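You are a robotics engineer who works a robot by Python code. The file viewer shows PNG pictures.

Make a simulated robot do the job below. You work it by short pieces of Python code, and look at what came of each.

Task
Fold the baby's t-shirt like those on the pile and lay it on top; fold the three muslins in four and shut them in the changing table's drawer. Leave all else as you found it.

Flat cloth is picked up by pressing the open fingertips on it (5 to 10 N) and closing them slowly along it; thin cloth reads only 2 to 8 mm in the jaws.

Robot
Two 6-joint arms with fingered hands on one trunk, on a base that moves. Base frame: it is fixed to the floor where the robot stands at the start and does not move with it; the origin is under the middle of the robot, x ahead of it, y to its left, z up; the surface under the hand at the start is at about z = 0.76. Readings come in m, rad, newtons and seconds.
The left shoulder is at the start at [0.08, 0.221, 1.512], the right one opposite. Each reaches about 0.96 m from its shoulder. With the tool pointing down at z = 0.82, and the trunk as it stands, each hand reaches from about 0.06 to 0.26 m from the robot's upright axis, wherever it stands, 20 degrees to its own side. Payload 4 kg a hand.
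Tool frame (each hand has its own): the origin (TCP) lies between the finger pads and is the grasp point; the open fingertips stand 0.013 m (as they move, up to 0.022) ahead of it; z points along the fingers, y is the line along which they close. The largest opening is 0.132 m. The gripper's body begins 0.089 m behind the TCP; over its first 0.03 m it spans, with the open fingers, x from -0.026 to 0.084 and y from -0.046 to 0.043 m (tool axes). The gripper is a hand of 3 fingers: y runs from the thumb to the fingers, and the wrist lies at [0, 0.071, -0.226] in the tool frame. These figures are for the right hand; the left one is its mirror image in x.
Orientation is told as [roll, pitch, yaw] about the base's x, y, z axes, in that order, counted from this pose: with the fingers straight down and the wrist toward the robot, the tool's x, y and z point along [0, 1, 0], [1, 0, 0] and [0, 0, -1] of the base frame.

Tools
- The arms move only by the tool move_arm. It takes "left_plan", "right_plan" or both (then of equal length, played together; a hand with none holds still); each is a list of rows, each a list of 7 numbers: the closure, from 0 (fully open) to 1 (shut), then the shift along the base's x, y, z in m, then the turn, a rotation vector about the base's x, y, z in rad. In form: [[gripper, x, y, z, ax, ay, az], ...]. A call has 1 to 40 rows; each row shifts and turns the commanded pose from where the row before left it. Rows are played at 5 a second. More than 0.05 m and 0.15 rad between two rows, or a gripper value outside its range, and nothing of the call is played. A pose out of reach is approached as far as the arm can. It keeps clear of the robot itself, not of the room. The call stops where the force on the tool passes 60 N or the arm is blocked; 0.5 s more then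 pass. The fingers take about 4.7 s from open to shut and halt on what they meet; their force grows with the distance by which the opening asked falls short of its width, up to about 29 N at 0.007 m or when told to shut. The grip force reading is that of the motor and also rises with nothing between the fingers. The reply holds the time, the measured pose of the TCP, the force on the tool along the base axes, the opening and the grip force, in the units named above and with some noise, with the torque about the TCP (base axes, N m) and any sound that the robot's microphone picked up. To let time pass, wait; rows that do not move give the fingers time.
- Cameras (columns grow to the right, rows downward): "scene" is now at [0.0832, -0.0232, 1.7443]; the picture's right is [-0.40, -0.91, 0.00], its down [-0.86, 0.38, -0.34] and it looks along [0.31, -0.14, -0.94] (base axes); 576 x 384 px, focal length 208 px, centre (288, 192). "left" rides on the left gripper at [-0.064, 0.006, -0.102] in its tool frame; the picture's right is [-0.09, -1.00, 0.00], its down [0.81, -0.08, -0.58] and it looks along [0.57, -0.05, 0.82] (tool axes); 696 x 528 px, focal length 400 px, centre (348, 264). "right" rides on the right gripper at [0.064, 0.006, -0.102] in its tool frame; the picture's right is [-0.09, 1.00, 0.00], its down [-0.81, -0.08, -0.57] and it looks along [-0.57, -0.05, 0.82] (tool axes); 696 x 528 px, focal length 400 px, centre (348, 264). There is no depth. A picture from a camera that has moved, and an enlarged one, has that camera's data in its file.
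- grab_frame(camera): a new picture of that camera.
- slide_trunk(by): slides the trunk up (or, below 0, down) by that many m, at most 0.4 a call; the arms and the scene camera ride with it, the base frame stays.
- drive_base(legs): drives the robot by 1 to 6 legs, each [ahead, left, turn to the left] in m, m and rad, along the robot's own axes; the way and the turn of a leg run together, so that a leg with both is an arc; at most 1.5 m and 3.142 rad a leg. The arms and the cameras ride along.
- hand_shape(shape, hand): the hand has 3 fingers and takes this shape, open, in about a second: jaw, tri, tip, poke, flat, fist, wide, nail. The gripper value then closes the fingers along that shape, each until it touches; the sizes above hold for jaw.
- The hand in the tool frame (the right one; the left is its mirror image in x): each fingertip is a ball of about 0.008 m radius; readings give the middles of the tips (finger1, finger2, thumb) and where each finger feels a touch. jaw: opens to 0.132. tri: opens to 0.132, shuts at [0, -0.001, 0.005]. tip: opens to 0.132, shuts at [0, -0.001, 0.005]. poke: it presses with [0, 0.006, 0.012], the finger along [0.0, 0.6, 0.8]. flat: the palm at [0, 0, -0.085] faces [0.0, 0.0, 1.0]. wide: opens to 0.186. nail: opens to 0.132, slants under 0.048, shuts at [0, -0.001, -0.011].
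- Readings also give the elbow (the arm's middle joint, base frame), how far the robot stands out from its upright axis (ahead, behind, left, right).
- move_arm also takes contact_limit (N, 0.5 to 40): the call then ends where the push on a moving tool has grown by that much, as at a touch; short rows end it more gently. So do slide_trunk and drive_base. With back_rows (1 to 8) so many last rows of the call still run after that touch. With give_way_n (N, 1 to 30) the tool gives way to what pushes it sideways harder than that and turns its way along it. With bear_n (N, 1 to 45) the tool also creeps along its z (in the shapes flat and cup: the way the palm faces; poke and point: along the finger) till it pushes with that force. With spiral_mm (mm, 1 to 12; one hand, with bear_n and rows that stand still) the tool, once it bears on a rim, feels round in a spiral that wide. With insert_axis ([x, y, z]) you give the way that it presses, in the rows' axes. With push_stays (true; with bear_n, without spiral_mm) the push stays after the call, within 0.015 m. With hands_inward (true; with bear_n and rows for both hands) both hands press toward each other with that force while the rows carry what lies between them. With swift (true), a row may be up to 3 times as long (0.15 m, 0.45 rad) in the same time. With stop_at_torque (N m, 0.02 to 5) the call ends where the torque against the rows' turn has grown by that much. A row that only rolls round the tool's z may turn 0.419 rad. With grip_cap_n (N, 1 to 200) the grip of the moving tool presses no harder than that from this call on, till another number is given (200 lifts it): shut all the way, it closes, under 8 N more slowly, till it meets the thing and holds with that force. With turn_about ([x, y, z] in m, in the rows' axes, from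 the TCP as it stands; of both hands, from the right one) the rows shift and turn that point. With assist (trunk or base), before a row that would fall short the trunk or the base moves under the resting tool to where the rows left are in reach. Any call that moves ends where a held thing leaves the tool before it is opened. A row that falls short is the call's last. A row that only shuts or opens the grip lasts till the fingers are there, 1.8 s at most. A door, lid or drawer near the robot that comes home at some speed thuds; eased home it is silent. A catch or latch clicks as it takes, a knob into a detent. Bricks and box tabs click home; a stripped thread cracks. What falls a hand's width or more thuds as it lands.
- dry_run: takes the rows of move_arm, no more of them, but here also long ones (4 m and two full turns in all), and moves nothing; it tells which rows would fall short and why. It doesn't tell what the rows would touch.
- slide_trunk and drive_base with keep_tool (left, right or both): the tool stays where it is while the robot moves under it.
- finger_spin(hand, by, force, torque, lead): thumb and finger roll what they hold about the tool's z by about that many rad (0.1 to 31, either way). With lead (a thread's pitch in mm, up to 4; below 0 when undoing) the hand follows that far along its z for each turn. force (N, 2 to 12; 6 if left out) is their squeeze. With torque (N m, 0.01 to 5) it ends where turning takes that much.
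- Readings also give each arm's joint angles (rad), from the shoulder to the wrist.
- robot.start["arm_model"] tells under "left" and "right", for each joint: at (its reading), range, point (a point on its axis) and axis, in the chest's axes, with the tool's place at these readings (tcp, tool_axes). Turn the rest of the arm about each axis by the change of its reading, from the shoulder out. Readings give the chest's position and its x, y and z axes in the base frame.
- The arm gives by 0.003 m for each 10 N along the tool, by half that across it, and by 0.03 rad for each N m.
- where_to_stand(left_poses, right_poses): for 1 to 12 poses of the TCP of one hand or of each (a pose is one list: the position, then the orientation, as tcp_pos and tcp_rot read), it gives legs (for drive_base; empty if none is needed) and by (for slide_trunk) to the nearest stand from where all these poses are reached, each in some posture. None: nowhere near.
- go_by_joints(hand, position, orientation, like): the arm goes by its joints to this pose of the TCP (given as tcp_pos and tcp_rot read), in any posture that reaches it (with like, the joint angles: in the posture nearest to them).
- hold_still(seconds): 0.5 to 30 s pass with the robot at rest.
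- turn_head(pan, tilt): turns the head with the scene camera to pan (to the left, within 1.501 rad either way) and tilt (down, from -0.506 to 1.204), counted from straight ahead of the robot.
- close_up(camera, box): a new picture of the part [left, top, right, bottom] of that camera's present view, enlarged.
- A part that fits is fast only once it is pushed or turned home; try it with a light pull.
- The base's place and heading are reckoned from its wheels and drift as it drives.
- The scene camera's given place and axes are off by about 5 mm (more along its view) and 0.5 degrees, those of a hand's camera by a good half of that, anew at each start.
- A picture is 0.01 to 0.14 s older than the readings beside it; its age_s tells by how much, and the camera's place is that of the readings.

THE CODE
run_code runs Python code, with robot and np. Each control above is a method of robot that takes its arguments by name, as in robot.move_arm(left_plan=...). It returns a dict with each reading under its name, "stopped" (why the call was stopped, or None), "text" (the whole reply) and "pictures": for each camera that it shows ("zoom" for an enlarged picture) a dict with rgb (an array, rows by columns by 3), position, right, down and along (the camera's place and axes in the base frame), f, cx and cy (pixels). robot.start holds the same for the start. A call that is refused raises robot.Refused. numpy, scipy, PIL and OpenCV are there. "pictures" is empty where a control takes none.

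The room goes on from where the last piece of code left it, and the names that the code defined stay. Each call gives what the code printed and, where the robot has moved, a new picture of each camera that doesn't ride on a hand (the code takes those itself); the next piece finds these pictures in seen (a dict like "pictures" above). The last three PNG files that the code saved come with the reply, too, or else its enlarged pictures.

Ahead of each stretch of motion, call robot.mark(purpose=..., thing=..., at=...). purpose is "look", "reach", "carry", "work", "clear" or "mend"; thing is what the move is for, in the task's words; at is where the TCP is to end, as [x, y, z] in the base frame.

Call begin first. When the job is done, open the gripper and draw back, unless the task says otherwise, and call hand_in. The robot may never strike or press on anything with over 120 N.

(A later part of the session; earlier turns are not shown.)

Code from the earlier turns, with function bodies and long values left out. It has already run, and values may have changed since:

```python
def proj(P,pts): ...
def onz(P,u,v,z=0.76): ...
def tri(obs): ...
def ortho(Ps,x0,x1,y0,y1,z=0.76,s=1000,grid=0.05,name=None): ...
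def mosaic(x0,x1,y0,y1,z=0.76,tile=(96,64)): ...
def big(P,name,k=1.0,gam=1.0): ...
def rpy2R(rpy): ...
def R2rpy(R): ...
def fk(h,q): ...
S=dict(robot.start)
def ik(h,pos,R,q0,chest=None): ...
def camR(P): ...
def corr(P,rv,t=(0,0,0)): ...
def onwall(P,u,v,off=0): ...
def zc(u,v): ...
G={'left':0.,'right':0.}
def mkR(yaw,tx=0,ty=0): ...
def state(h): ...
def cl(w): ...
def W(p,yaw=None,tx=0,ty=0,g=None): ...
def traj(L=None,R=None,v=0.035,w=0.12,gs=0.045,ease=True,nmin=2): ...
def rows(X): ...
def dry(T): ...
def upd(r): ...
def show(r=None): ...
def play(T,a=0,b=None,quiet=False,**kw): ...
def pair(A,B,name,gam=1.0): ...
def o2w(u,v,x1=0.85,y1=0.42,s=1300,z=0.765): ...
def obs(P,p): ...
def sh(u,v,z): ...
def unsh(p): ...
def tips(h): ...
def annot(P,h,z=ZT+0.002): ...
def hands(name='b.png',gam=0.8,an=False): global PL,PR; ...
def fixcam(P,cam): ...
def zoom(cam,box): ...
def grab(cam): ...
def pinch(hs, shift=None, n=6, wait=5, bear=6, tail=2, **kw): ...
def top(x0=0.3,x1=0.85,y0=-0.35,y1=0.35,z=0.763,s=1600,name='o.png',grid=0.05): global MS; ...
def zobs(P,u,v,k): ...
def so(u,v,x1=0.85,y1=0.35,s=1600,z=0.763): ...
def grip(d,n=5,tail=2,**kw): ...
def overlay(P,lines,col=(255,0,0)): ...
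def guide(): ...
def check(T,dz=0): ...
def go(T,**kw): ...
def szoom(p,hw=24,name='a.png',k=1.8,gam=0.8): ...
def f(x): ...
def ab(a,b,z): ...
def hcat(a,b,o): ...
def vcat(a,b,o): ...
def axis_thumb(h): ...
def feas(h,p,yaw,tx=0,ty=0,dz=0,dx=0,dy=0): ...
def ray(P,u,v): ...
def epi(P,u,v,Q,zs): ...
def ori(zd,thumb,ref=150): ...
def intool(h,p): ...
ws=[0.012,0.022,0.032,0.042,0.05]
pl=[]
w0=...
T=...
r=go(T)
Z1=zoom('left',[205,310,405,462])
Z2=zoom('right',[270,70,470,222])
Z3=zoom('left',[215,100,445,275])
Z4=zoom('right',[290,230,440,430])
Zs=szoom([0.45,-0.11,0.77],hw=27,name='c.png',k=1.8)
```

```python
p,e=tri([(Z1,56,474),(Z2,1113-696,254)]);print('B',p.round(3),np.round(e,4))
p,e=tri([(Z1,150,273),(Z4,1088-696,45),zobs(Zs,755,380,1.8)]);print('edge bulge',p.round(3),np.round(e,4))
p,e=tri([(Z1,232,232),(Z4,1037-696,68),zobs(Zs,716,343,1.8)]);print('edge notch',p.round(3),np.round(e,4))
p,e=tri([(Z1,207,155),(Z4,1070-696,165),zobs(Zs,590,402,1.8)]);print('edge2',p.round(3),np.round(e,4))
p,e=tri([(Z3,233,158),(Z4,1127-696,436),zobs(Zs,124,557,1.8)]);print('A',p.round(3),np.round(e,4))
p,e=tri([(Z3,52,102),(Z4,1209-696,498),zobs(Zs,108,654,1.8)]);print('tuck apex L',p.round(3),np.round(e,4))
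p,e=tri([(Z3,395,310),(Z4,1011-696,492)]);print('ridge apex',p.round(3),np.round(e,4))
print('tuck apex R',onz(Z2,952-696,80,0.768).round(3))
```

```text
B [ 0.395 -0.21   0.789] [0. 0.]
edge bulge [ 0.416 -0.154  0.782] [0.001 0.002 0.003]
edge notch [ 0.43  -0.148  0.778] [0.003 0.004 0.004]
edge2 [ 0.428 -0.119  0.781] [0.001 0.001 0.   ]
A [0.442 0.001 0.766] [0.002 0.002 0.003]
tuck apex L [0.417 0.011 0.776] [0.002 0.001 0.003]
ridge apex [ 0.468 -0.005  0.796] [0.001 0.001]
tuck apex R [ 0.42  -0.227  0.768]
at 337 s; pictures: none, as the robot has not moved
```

```python
robot.mark(purpose='mend',thing='pink muslin, raised right corner',at=[0.413,-0.197,0.789])
g=cl(0.028)
T=traj(R=[W((0.372,-0.2,0.825),176,ty=-38,g=g),W((0.378,-0.197,0.798),180,ty=-45,g=g),W((0.395,-0.197,0.791),180,ty=-45,g=g),W((0.413,-0.197,0.790),180,ty=-45,g=g)],v=0.016,w=0.09)
r=go(T,contact_limit=5)
hands('b.png')
print(tips('right').round(3))
```

```text
right rows 10 err 0.000@7 qmin [-0.75 -0.56  1.54 -2.05 -0.79 -2.  ] qmax [-0.51 -0.43  1.99 -0.88 -0.68 -0.93] dq 0.21 wrist x 0.17..0.24
left [0.469 0.005 0.85 ] yaw -180.3 tilt -0.1 -0.3 F [0.7, 0.2, 0.1] w 0.0496 gf 0.1 q [-0.41 -0.06  1.77 -0.3  -1.07 -2.67]
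right [ 0.413 -0.197  0.789] yaw 180.0 tilt -0.2 -44.8 F [-1.3, -1.8, 0.9] w 0.0267 gf 0.0 q [-0.61 -0.44  1.54 -2.04 -0.69 -0.94]
[[ 0.401 -0.209  0.77 ]
 [ 0.401 -0.186  0.77 ]
 [ 0.432 -0.197  0.803]]
at 341 s; pictures: scene, b.png
```

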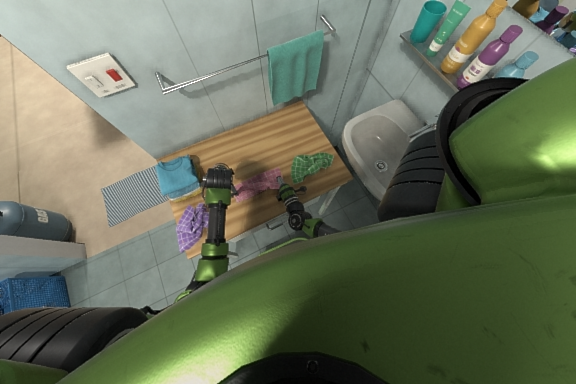

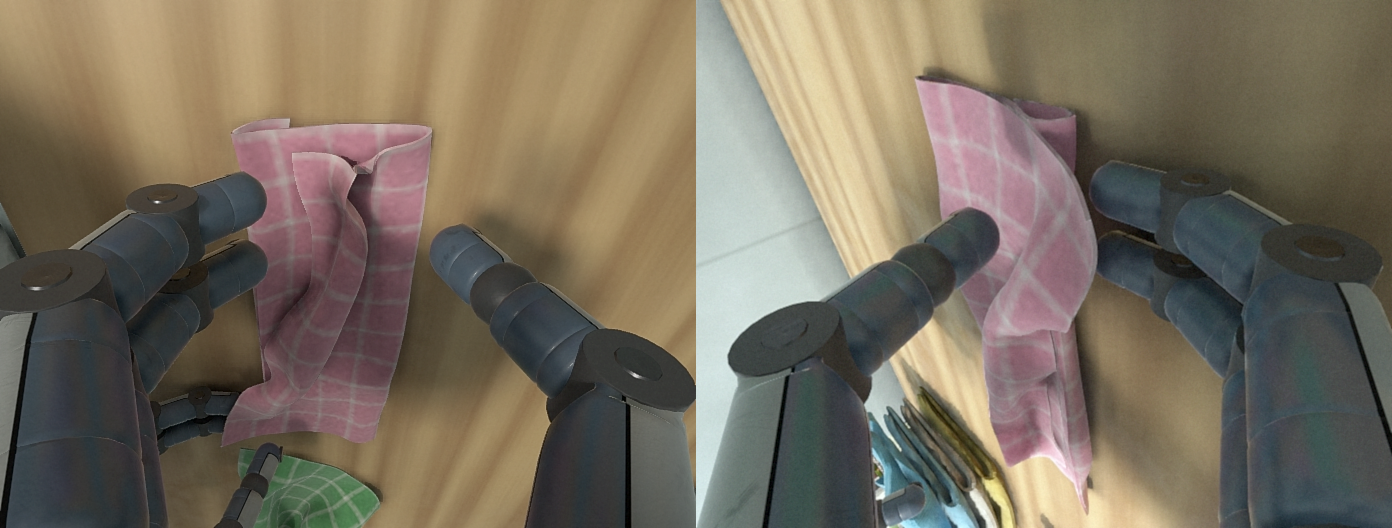

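```python
robot.mark(purpose='mend',thing='pink muslin, grip the right corner',at=[0.417,-0.197,0.789])
r=robot.move_arm(right_plan=[[0.83,0.003,0,-0.001,0,0,0],[0.9,0.002,0,-0.001,0,0,0],[1,0,0,0,0,0,0],[1,0,0,0,0,0,0],[1,0,0,0,0,0,0]],grip_cap_n=12);G['right']=1.0;upd(r);show(r);print(S['right_fingertips'])
hands('b.png')
Z2=zoom('right',[260,110,460,300]);big(Z2,'a.png',1.2,0.7)
```

```text
left [0.469 0.005 0.85 ] yaw -180.3 tilt -0.1 -0.3 F [0.4, -0.1, -0.2] w 0.0496 gf 0.1 q [-0.41 -0.06  1.77 -0.3  -1.07 -2.67]
right [ 0.418 -0.197  0.788] yaw 179.9 tilt -0.2 -44.9 F [-1.4, -1.6, 0.9] w 0.0 gf 11.5 q [-0.59 -0.42  1.53 -2.05 -0.67 -0.92]
[[0.012, 0.0039, 0.0062], [-0.0114, 0.0052, 0.0066], [-0.0004, -0.0057, 0.0054]]
at 344 s; pictures: scene, b.png, a.png
```

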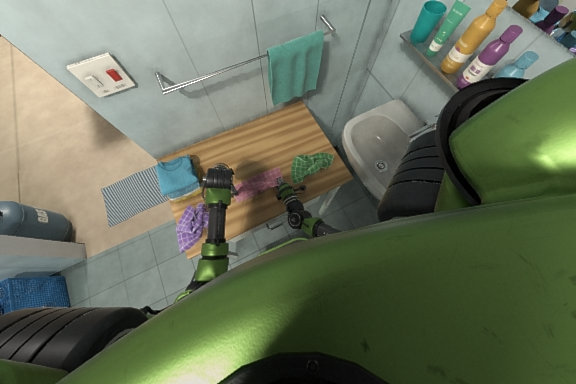

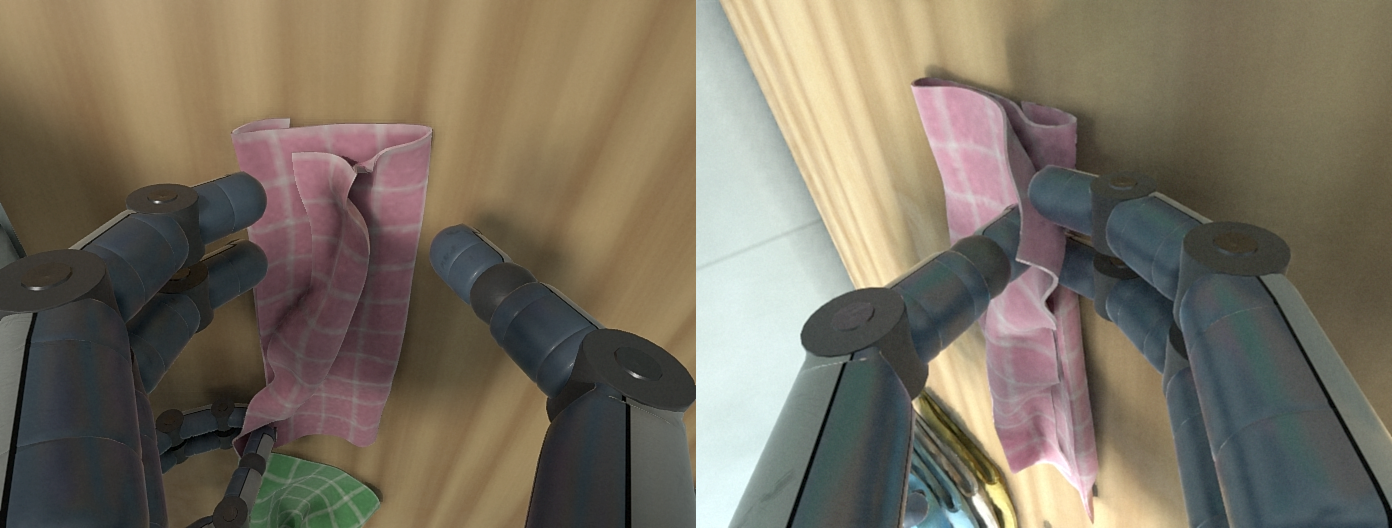

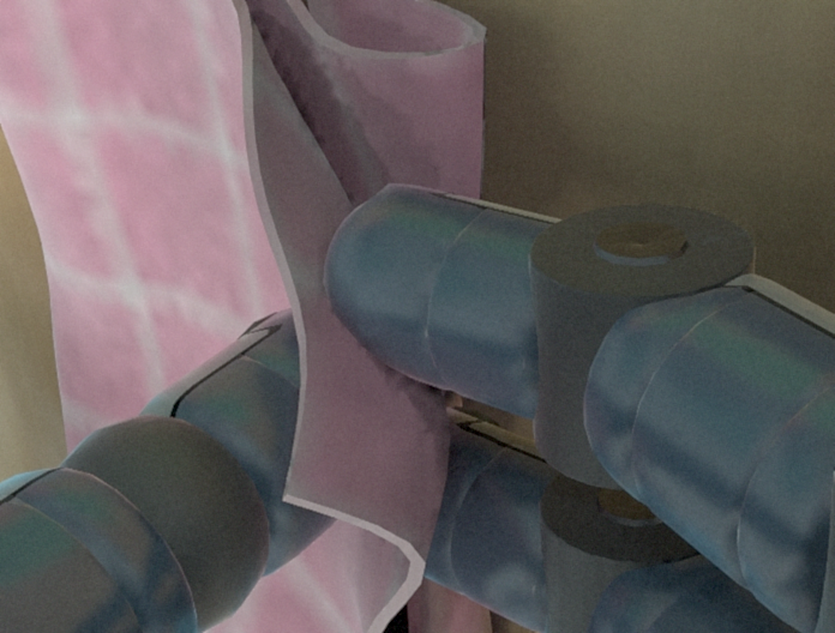

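```python
robot.mark(purpose='mend',thing='pink muslin, hang it by the right corner',at=[0.48,-0.15,1.09])
T=traj(R=[W((0.425,-0.19,0.85),178,ty=-36),W((0.455,-0.165,0.97),174,ty=-16),W((0.48,-0.15,1.09),170)],L=[W((0.46,0.02,0.87),-174,tx=-8),W((0.455,0.03,0.89),-165,tx=-28),W((0.45,0.02,0.90),-158,tx=-48,g=cl(0.045))],v=0.028,w=0.09)
dry(T);r=go(T)
r=robot.hold_still(seconds=0.8);upd(r)
hands('b.png')
Zs=szoom([0.47,-0.13,0.92],hw=36,name='c.png',k=1.6)
```

```text
every row is in reach
left fingertips at the last pose, as now bent (base frame): [[0.415, 0.016, 0.898], [0.424, 0.0, 0.913], [0.481, 0.026, 0.888]]
right fingertips at the last pose, as now bent (base frame): [[0.474, -0.161, 1.084], [0.477, -0.137, 1.083], [0.486, -0.15, 1.085]]
left rows 14 err 0.000@12 qmin [-0.41 -0.17  1.77 -0.3  -1.1  -2.67] qmax [ 0.06 -0.06  1.94  0.53 -1.07 -2.63] dq 0.08 wrist x 0.38..0.40
right rows 14 err 0.000@12 qmin [-0.58 -0.46  1.53 -2.06 -1.79 -2.75] qmax [-0.42  0.23  2.21 -0.37 -0.56 -0.92] dq 0.31 wrist x 0.21..0.41
left [0.45  0.02  0.899] yaw -157.8 tilt -47.9 0.1 F [-1.4, 3.3, 2.9] w 0.0458 gf 0.1 q [ 0.07 -0.18  1.87  0.53 -1.07 -2.64]
right [ 0.48  -0.149  1.09 ] yaw 169.8 tilt 0.1 -0.3 F [-0.1, 0.3, -0.5] w 0.0 gf 11.7 q [-0.43  0.22  2.2  -0.38 -1.79 -2.75]
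at 350 s; pictures: scene, b.png, c.png
```

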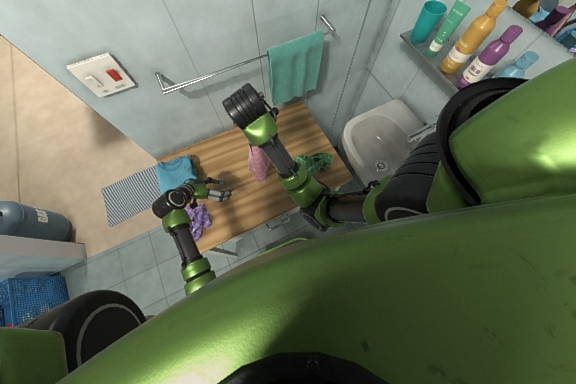

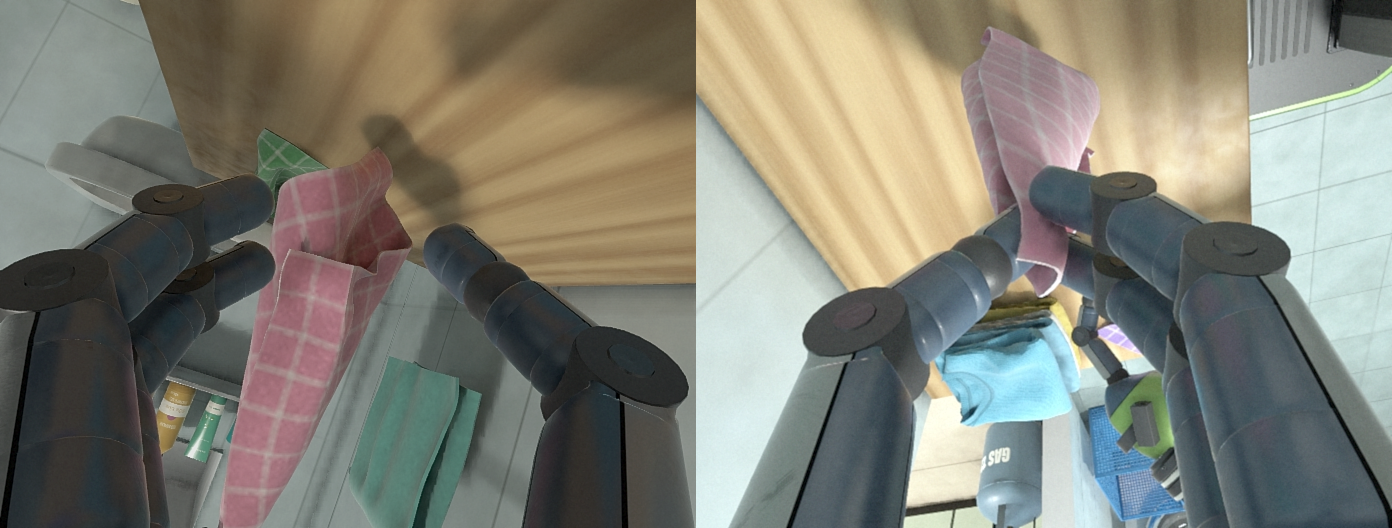

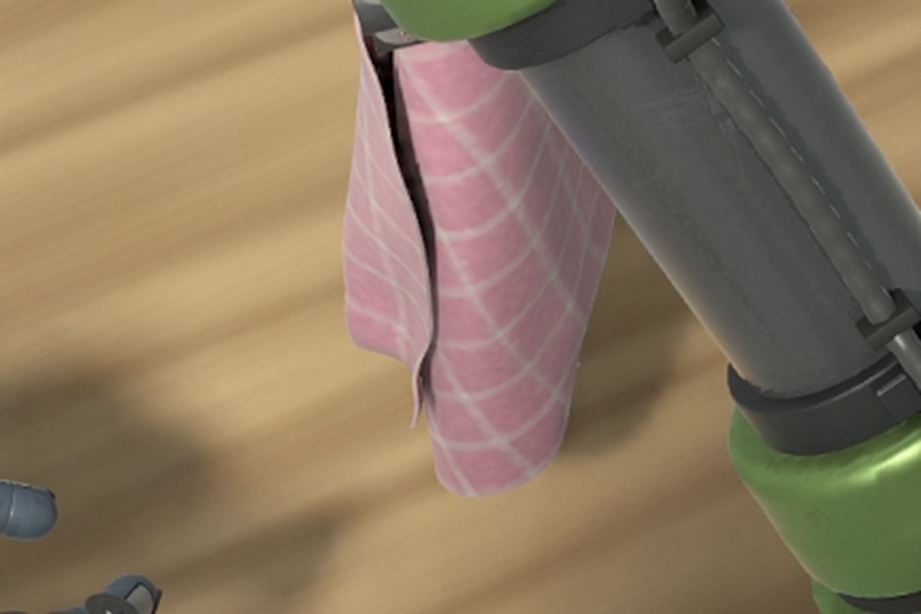

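```python
Z1=zoom('left',[230,130,470,330]);big(Z1,'a.png',1.4,0.7)
Z2=zoom('right',[240,15,460,200]);big(Z2,'d.png',1.4,0.8)
Zs=szoom([0.45,-0.12,0.875],hw=14,name='c.png',k=1.6)
```

```text
at 352 s; pictures: a.png, d.png, c.png
```

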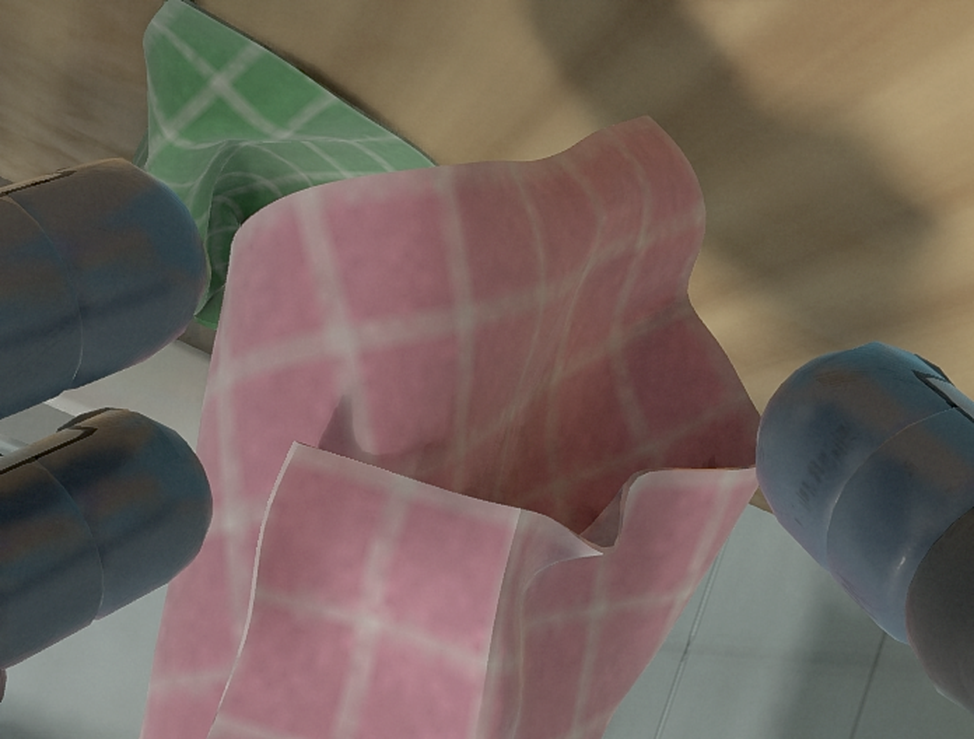

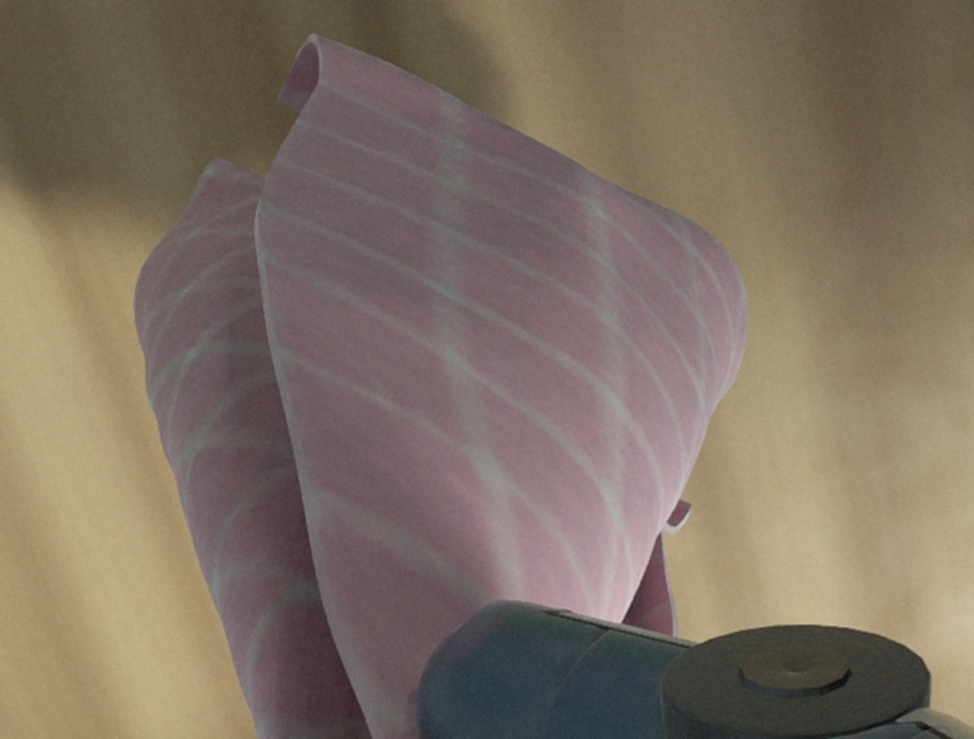

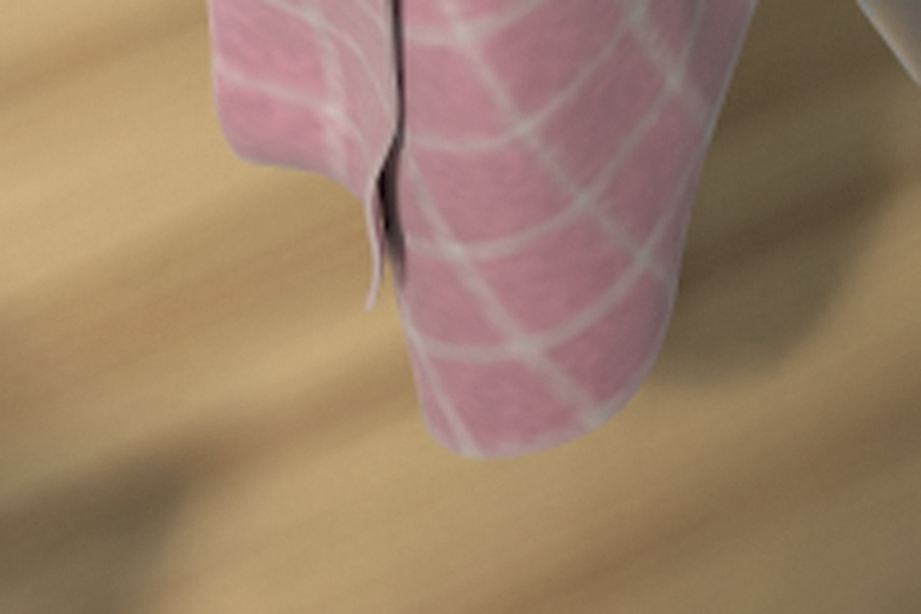

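```python
p,e=tri([zobs(Z1,295,443,1.4),zobs(Zs,370,310,1.6),zobs(Z2,690,503,1.4)]);print('A',p.round(3),np.round(e,4))
o=ori([0.3,0.72,-0.62],[0.92,-0.38,0],ref=160);print(o,'%.3f %s'%feas('right',(0.48,-0.16,1.08),*o))
robot.mark(purpose='mend',thing='pink muslin, open the roll',at=[0.48,-0.16,1.08])
T=traj(R=[W((0.48,-0.16,1.08),*o)],w=0.12)
dry(T);r=go(T)
r=robot.hold_still(seconds=0.8);upd(r)
hands('b.png')
Zs=szoom([0.47,-0.12,0.92],hw=36,name='c.png',k=1.6)
```

```text
A [ 0.453 -0.104  0.886] [0.001 0.001 0.001]
(157.49034190900602, 47.5567400784526, -19.815308366021917) 0.000 [ 0.01 -0.17  2.32  0.37 -1.13 -2.39]
every row is in reach
right fingertips at the last pose, as now bent (base frame): [[0.475, -0.161, 1.067], [0.48, -0.146, 1.085], [0.487, -0.159, 1.077]]
right rows 10 err 0.000@7 qmin [-0.42 -0.17  2.19 -0.38 -1.79 -2.75] qmax [ 0.01  0.23  2.35  0.37 -1.13 -2.39] dq 0.10 wrist x 0.35..0.41
left [0.45 0.02 0.9 ] yaw -157.8 tilt -47.9 0.1 F [-1.5, 3.3, 2.7] w 0.0458 gf 0.0 q [ 0.07 -0.18  1.87  0.53 -1.07 -2.64]
right [ 0.48  -0.16   1.081] yaw 157.6 tilt 47.4 -19.5 F [-5.2, 0.0, -0.1] w 0.0 gf 12.3 q [ 0.01 -0.17  2.32  0.36 -1.14 -2.39]
at 355 s; pictures: scene, b.png, c.png
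```

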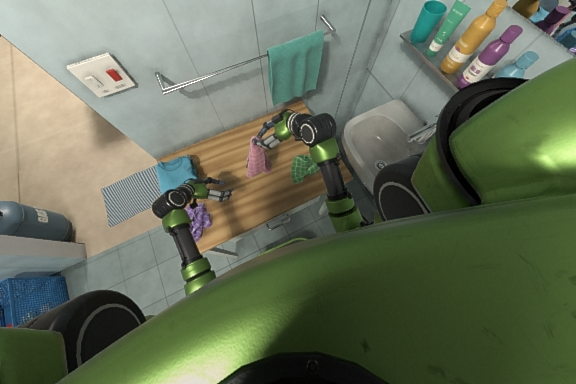

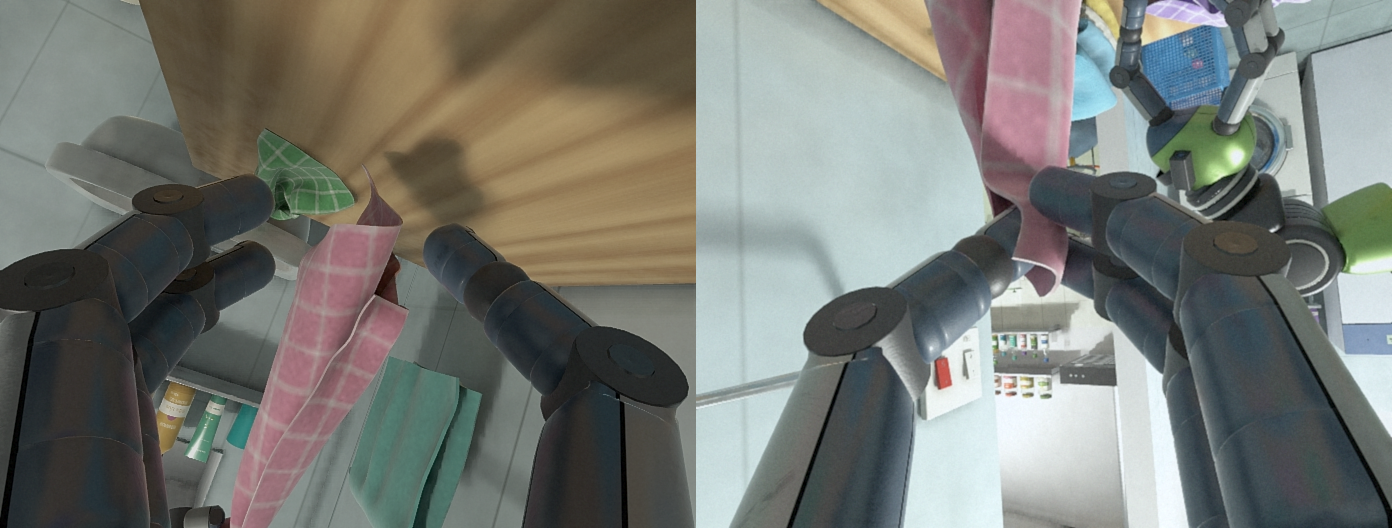

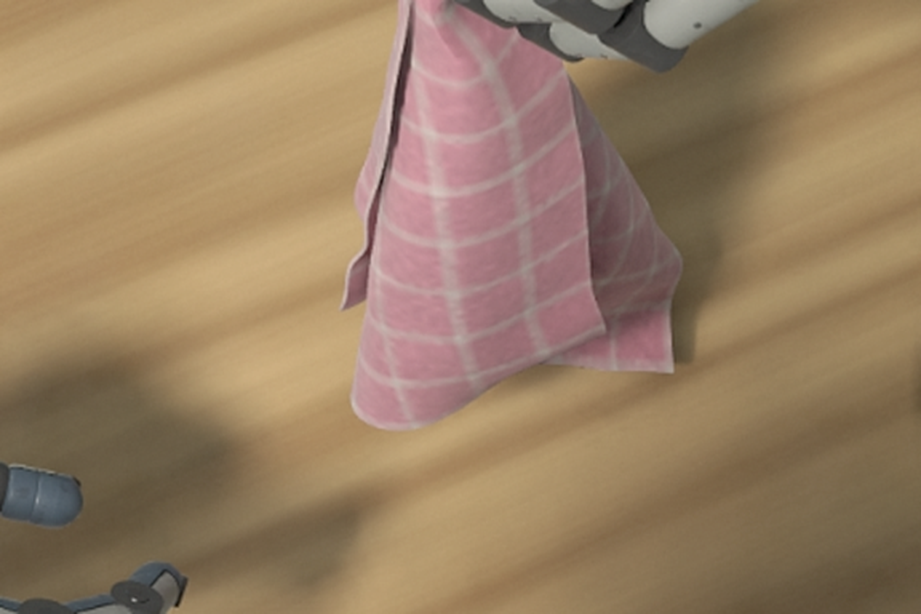

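```python
Z1=zoom('left',[310,230,470,400]);big(Z1,'a.png',1.3,0.7)
Zs=szoom([0.485,-0.11,0.91],hw=12,name='c.png',k=1.6)
print(np.array(Z1['position']).round(3))
```

```text
[0.419 0.133 0.924]
at 355 s; pictures: a.png, c.png
```

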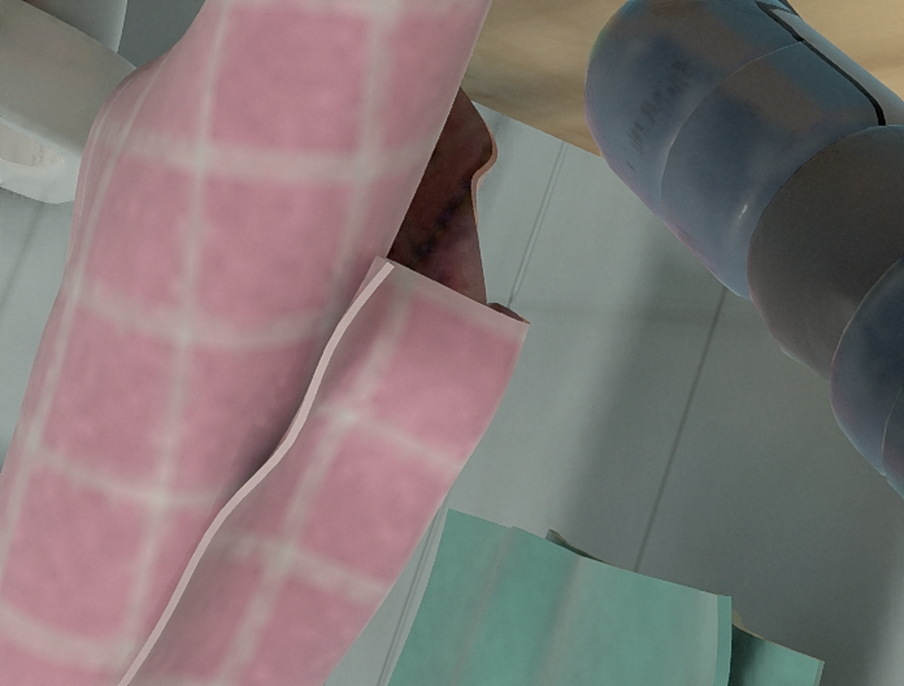

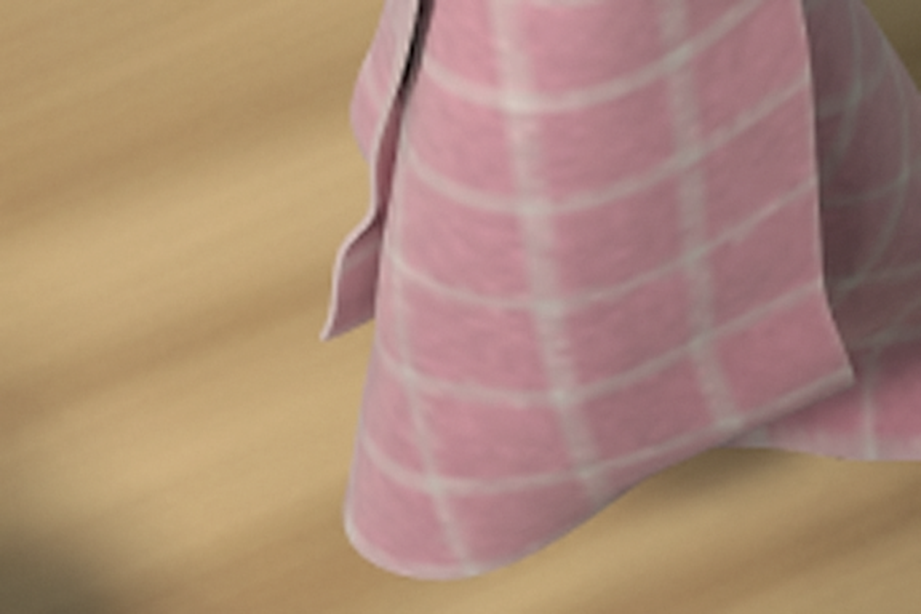

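```python
p,e=tri([zobs(Z1,383,262,1.3),zobs(Zs,322,340,1.6)]);print('A',p.round(3),np.round(e,4))
o=ori([0.37,0.90,-0.17],[0.92,-0.38,0],ref=160);print(o,'%.3f %s'%feas('right',(0.475,-0.165,1.07),*o))
robot.mark(purpose='mend',thing='pink muslin, open the roll',at=[0.475,-0.165,1.07])
T=traj(R=[W((0.475,-0.165,1.07),*o)],w=0.12)
dry(T);r=go(T)
r=robot.hold_still(seconds=0.6);upd(r)
hands('b.png')
Z1=zoom('left',[310,230,470,400]);big(Z1,'a.png',1.3,0.7)
Zs=szoom([0.485,-0.11,0.91],hw=18,name='c.png',k=1.6)
```

```text
A [ 0.5   -0.085  0.896] [0. 0.]
(157.63560369362722, 74.07482164385597, -30.452982231363006) 0.000 [ 0.2  -0.31  2.09  1.13 -0.76 -2.78]
every row is in reach
right fingertips at the last pose, as now bent (base frame): [[0.472, -0.16, 1.057], [0.473, -0.155, 1.08], [0.482, -0.163, 1.069]]
right rows 7 err 0.000@7 qmin [ 0.01 -0.31  2.09  0.37 -1.14 -2.78] qmax [ 0.2  -0.17  2.32  1.13 -0.76 -2.4 ] dq 0.16 wrist x 0.33..0.35
left [0.45 0.02 0.9 ] yaw -157.8 tilt -47.9 0.1 F [-1.3, 3.4, 3.1] w 0.0458 gf 0.1 q [ 0.07 -0.18  1.87  0.53 -1.07 -2.64]
right [ 0.475 -0.165  1.07 ] yaw 157.5 tilt 74.1 -30.5 F [-6.8, -0.7, 0.0] w 0.0 gf 12.2 q [ 0.2  -0.31  2.1   1.13 -0.76 -2.78]
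at 359 s; pictures: scene, b.png, a.png, c.png
```

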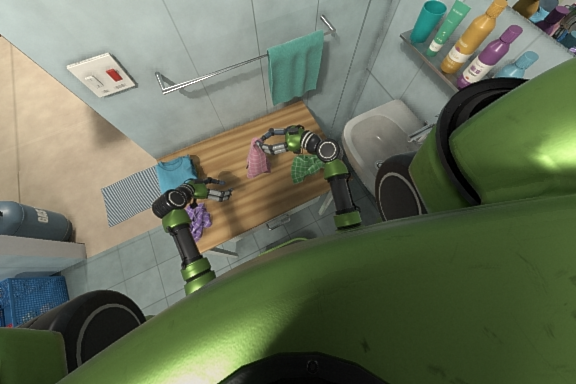

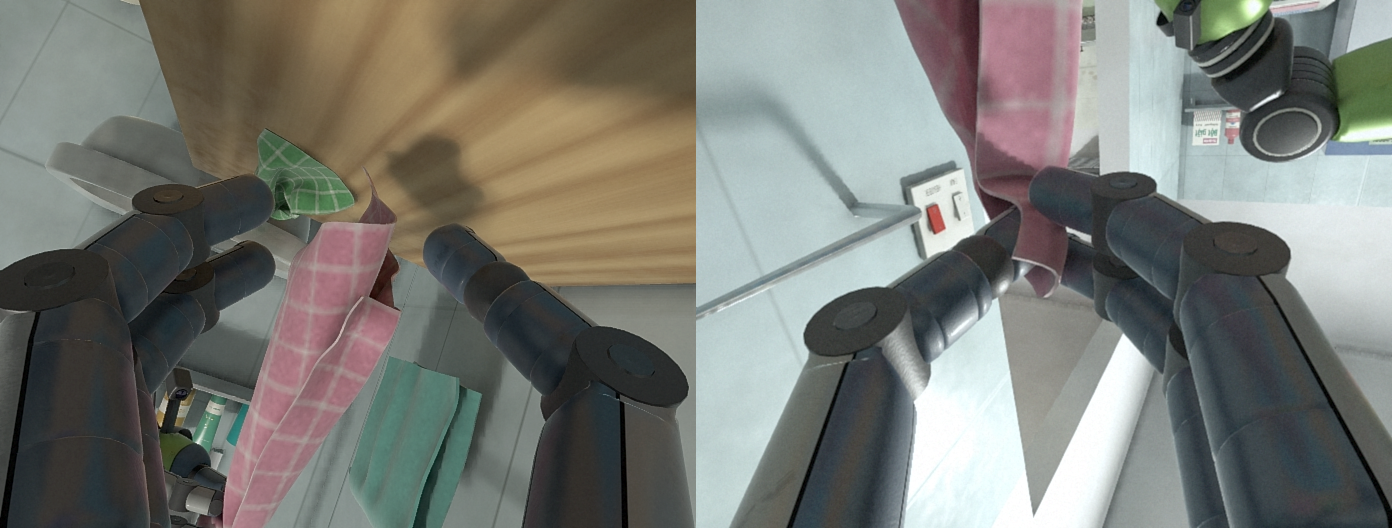

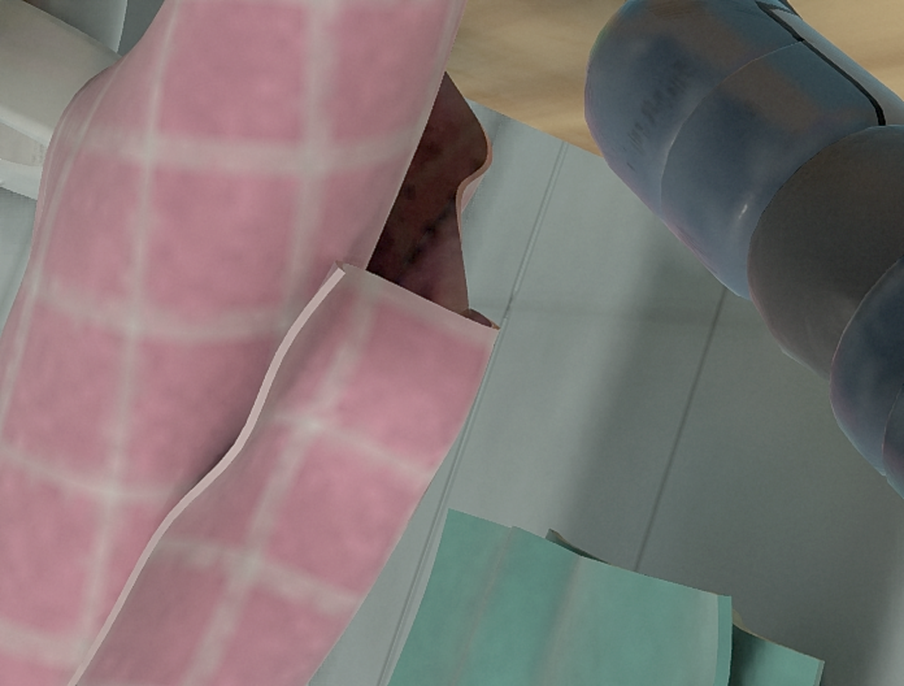

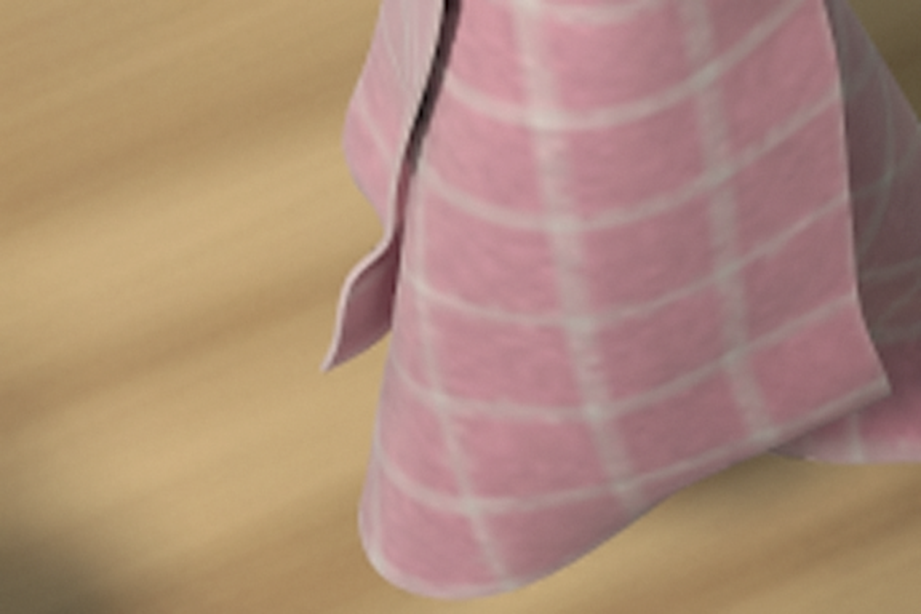

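```python
A,e=tri([zobs(Z1,340,266,1.3),zobs(Zs,325,371,1.6)]);print('A',A.round(3),np.round(e,4))
A2,e=tri([zobs(Z1,272,372,1.3),zobs(Zs,347,285,1.6)]);print('A2',A2.round(3),np.round(e,4))
A3,e=tri([zobs(Z1,232,455,1.3),zobs(Zs,388,240,1.6)]);print('A3',A3.round(3),np.round(e,4))
o=ori([0.40,-0.86,-0.32],[0.91,0.42,0],ref=-160);Rl=mkR(*np.radians(o));print(o,Rl.T.round(2))
eA=(A2-A)/np.linalg.norm(A2-A)
tg=A+0.014*eA+0.008*Rl[:,2]-0.011*Rl[:,1]
print(tg.round(3),'%.3f %s'%feas('left',tg,*o))
robot.mark(purpose='reach',thing='pink muslin, left corner',at=tg.tolist())
T=traj(L=[W(tg-0.06*Rl[:,2],*o,g=cl(0.032)),W(tg-0.022*Rl[:,2],*o,g=cl(0.03))],v=0.02,w=0.1)
dry(T);r=go(T)
hands('b.png',an=False)
Z1=zoom('left',[240,150,480,332]);big(Z1,'a.png',1.3,0.7)
Zs=szoom([0.485,-0.09,0.91],hw=18,name='c.png',k=1.6)
```

```text
A [ 0.494 -0.084  0.899] [0. 0.]
A2 [ 0.494 -0.093  0.917] [0.002 0.002]
A3 [ 0.494 -0.101  0.929] [0. 0.]
(-155.1100456550955, -64.70035187534995, -30.093186918767422) [[ 0.13 -0.29  0.95]
 [-0.91 -0.42 -0.  ]
 [ 0.4  -0.86 -0.32]]
[ 0.507 -0.092  0.909] 0.000 [-0.27 -0.2   1.63  0.9  -0.17 -2.71]
every row is in reach
left fingertips at the last pose, as now bent (base frame): [[0.471, -0.087, 0.903], [0.474, -0.094, 0.926], [0.529, -0.063, 0.915]]
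left rows 10 err 0.000@9 qmin [-0.21 -0.32  1.68  0.53 -1.07 -2.94] qmax [ 0.08 -0.17  1.89  1.1  -0.23 -2.64] dq 0.15 wrist x 0.32..0.38
left [ 0.499 -0.073  0.916] yaw -155.3 tilt -64.6 -30.1 F [-1.8, 3.1, 5.0] w 0.029 gf 0.0 q [-0.21 -0.24  1.69  0.98 -0.23 -2.81]
right [ 0.474 -0.165  1.07 ] yaw 157.5 tilt 74.1 -30.5 F [-6.7, -0.6, -0.2] w 0.0 gf 12.2 q [ 0.2  -0.31  2.1   1.13 -0.76 -2.78]
at 362 s; pictures: scene, b.png, a.png, c.png
```

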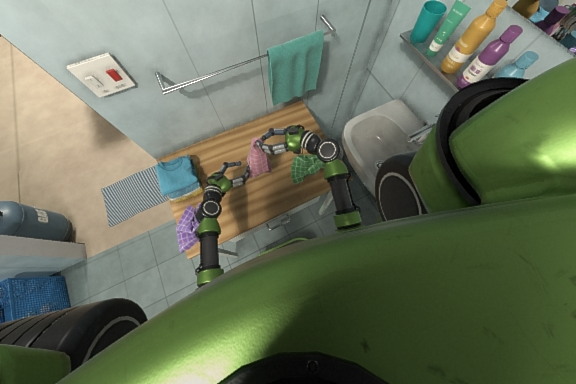

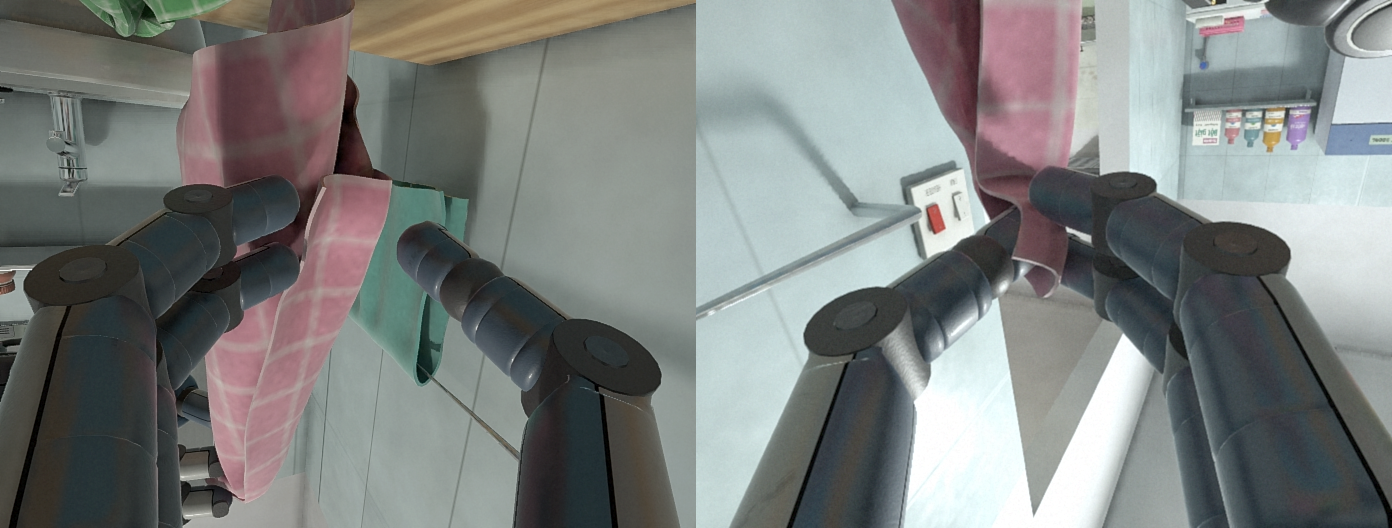

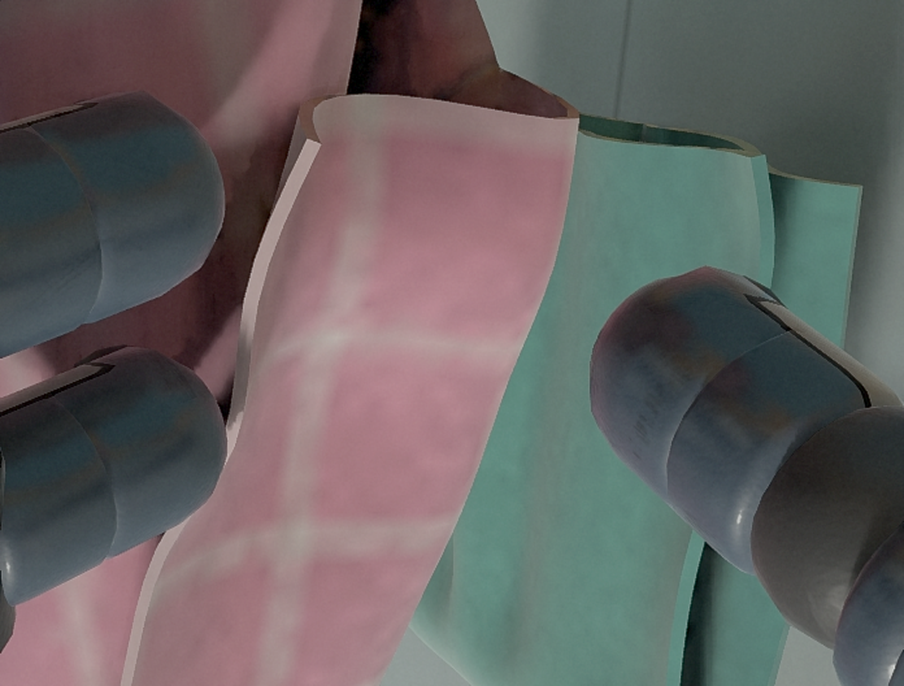

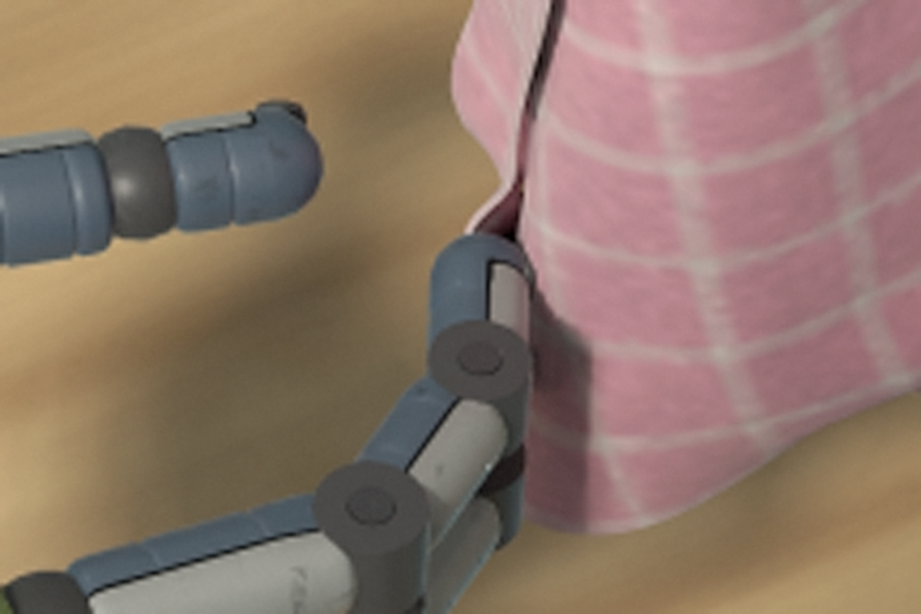

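```python
T=traj(L=[W(tg-0.002*Rl[:,2],*o,g=cl(0.028))],v=0.008)
r=go(T)
hands('b.png',an=False)
Z1=zoom('left',[240,150,480,332]);big(Z1,'a.png',1.3,0.7)
Zs=szoom([0.495,-0.09,0.91],hw=18,name='c.png',k=1.6)
```

```text
left rows 5 err 0.000@5 qmin [-0.26 -0.24  1.63  0.91 -0.23 -2.8 ] qmax [-0.21 -0.2   1.69  0.98 -0.18 -2.72] dq 0.03 wrist x 0.34..0.35
left [ 0.507 -0.09   0.909] yaw -155.0 tilt -65.0 -30.1 F [-2.1, 2.6, 4.4] w 0.027 gf 0.2 q [-0.26 -0.21  1.64  0.93 -0.18 -2.74]
right [ 0.475 -0.165  1.07 ] yaw 157.5 tilt 74.1 -30.5 F [-6.8, -0.5, -0.2] w 0.0 gf 12.0 q [ 0.2  -0.31  2.1   1.13 -0.76 -2.78]
at 365 s; pictures: scene, b.png, a.png, c.png
```

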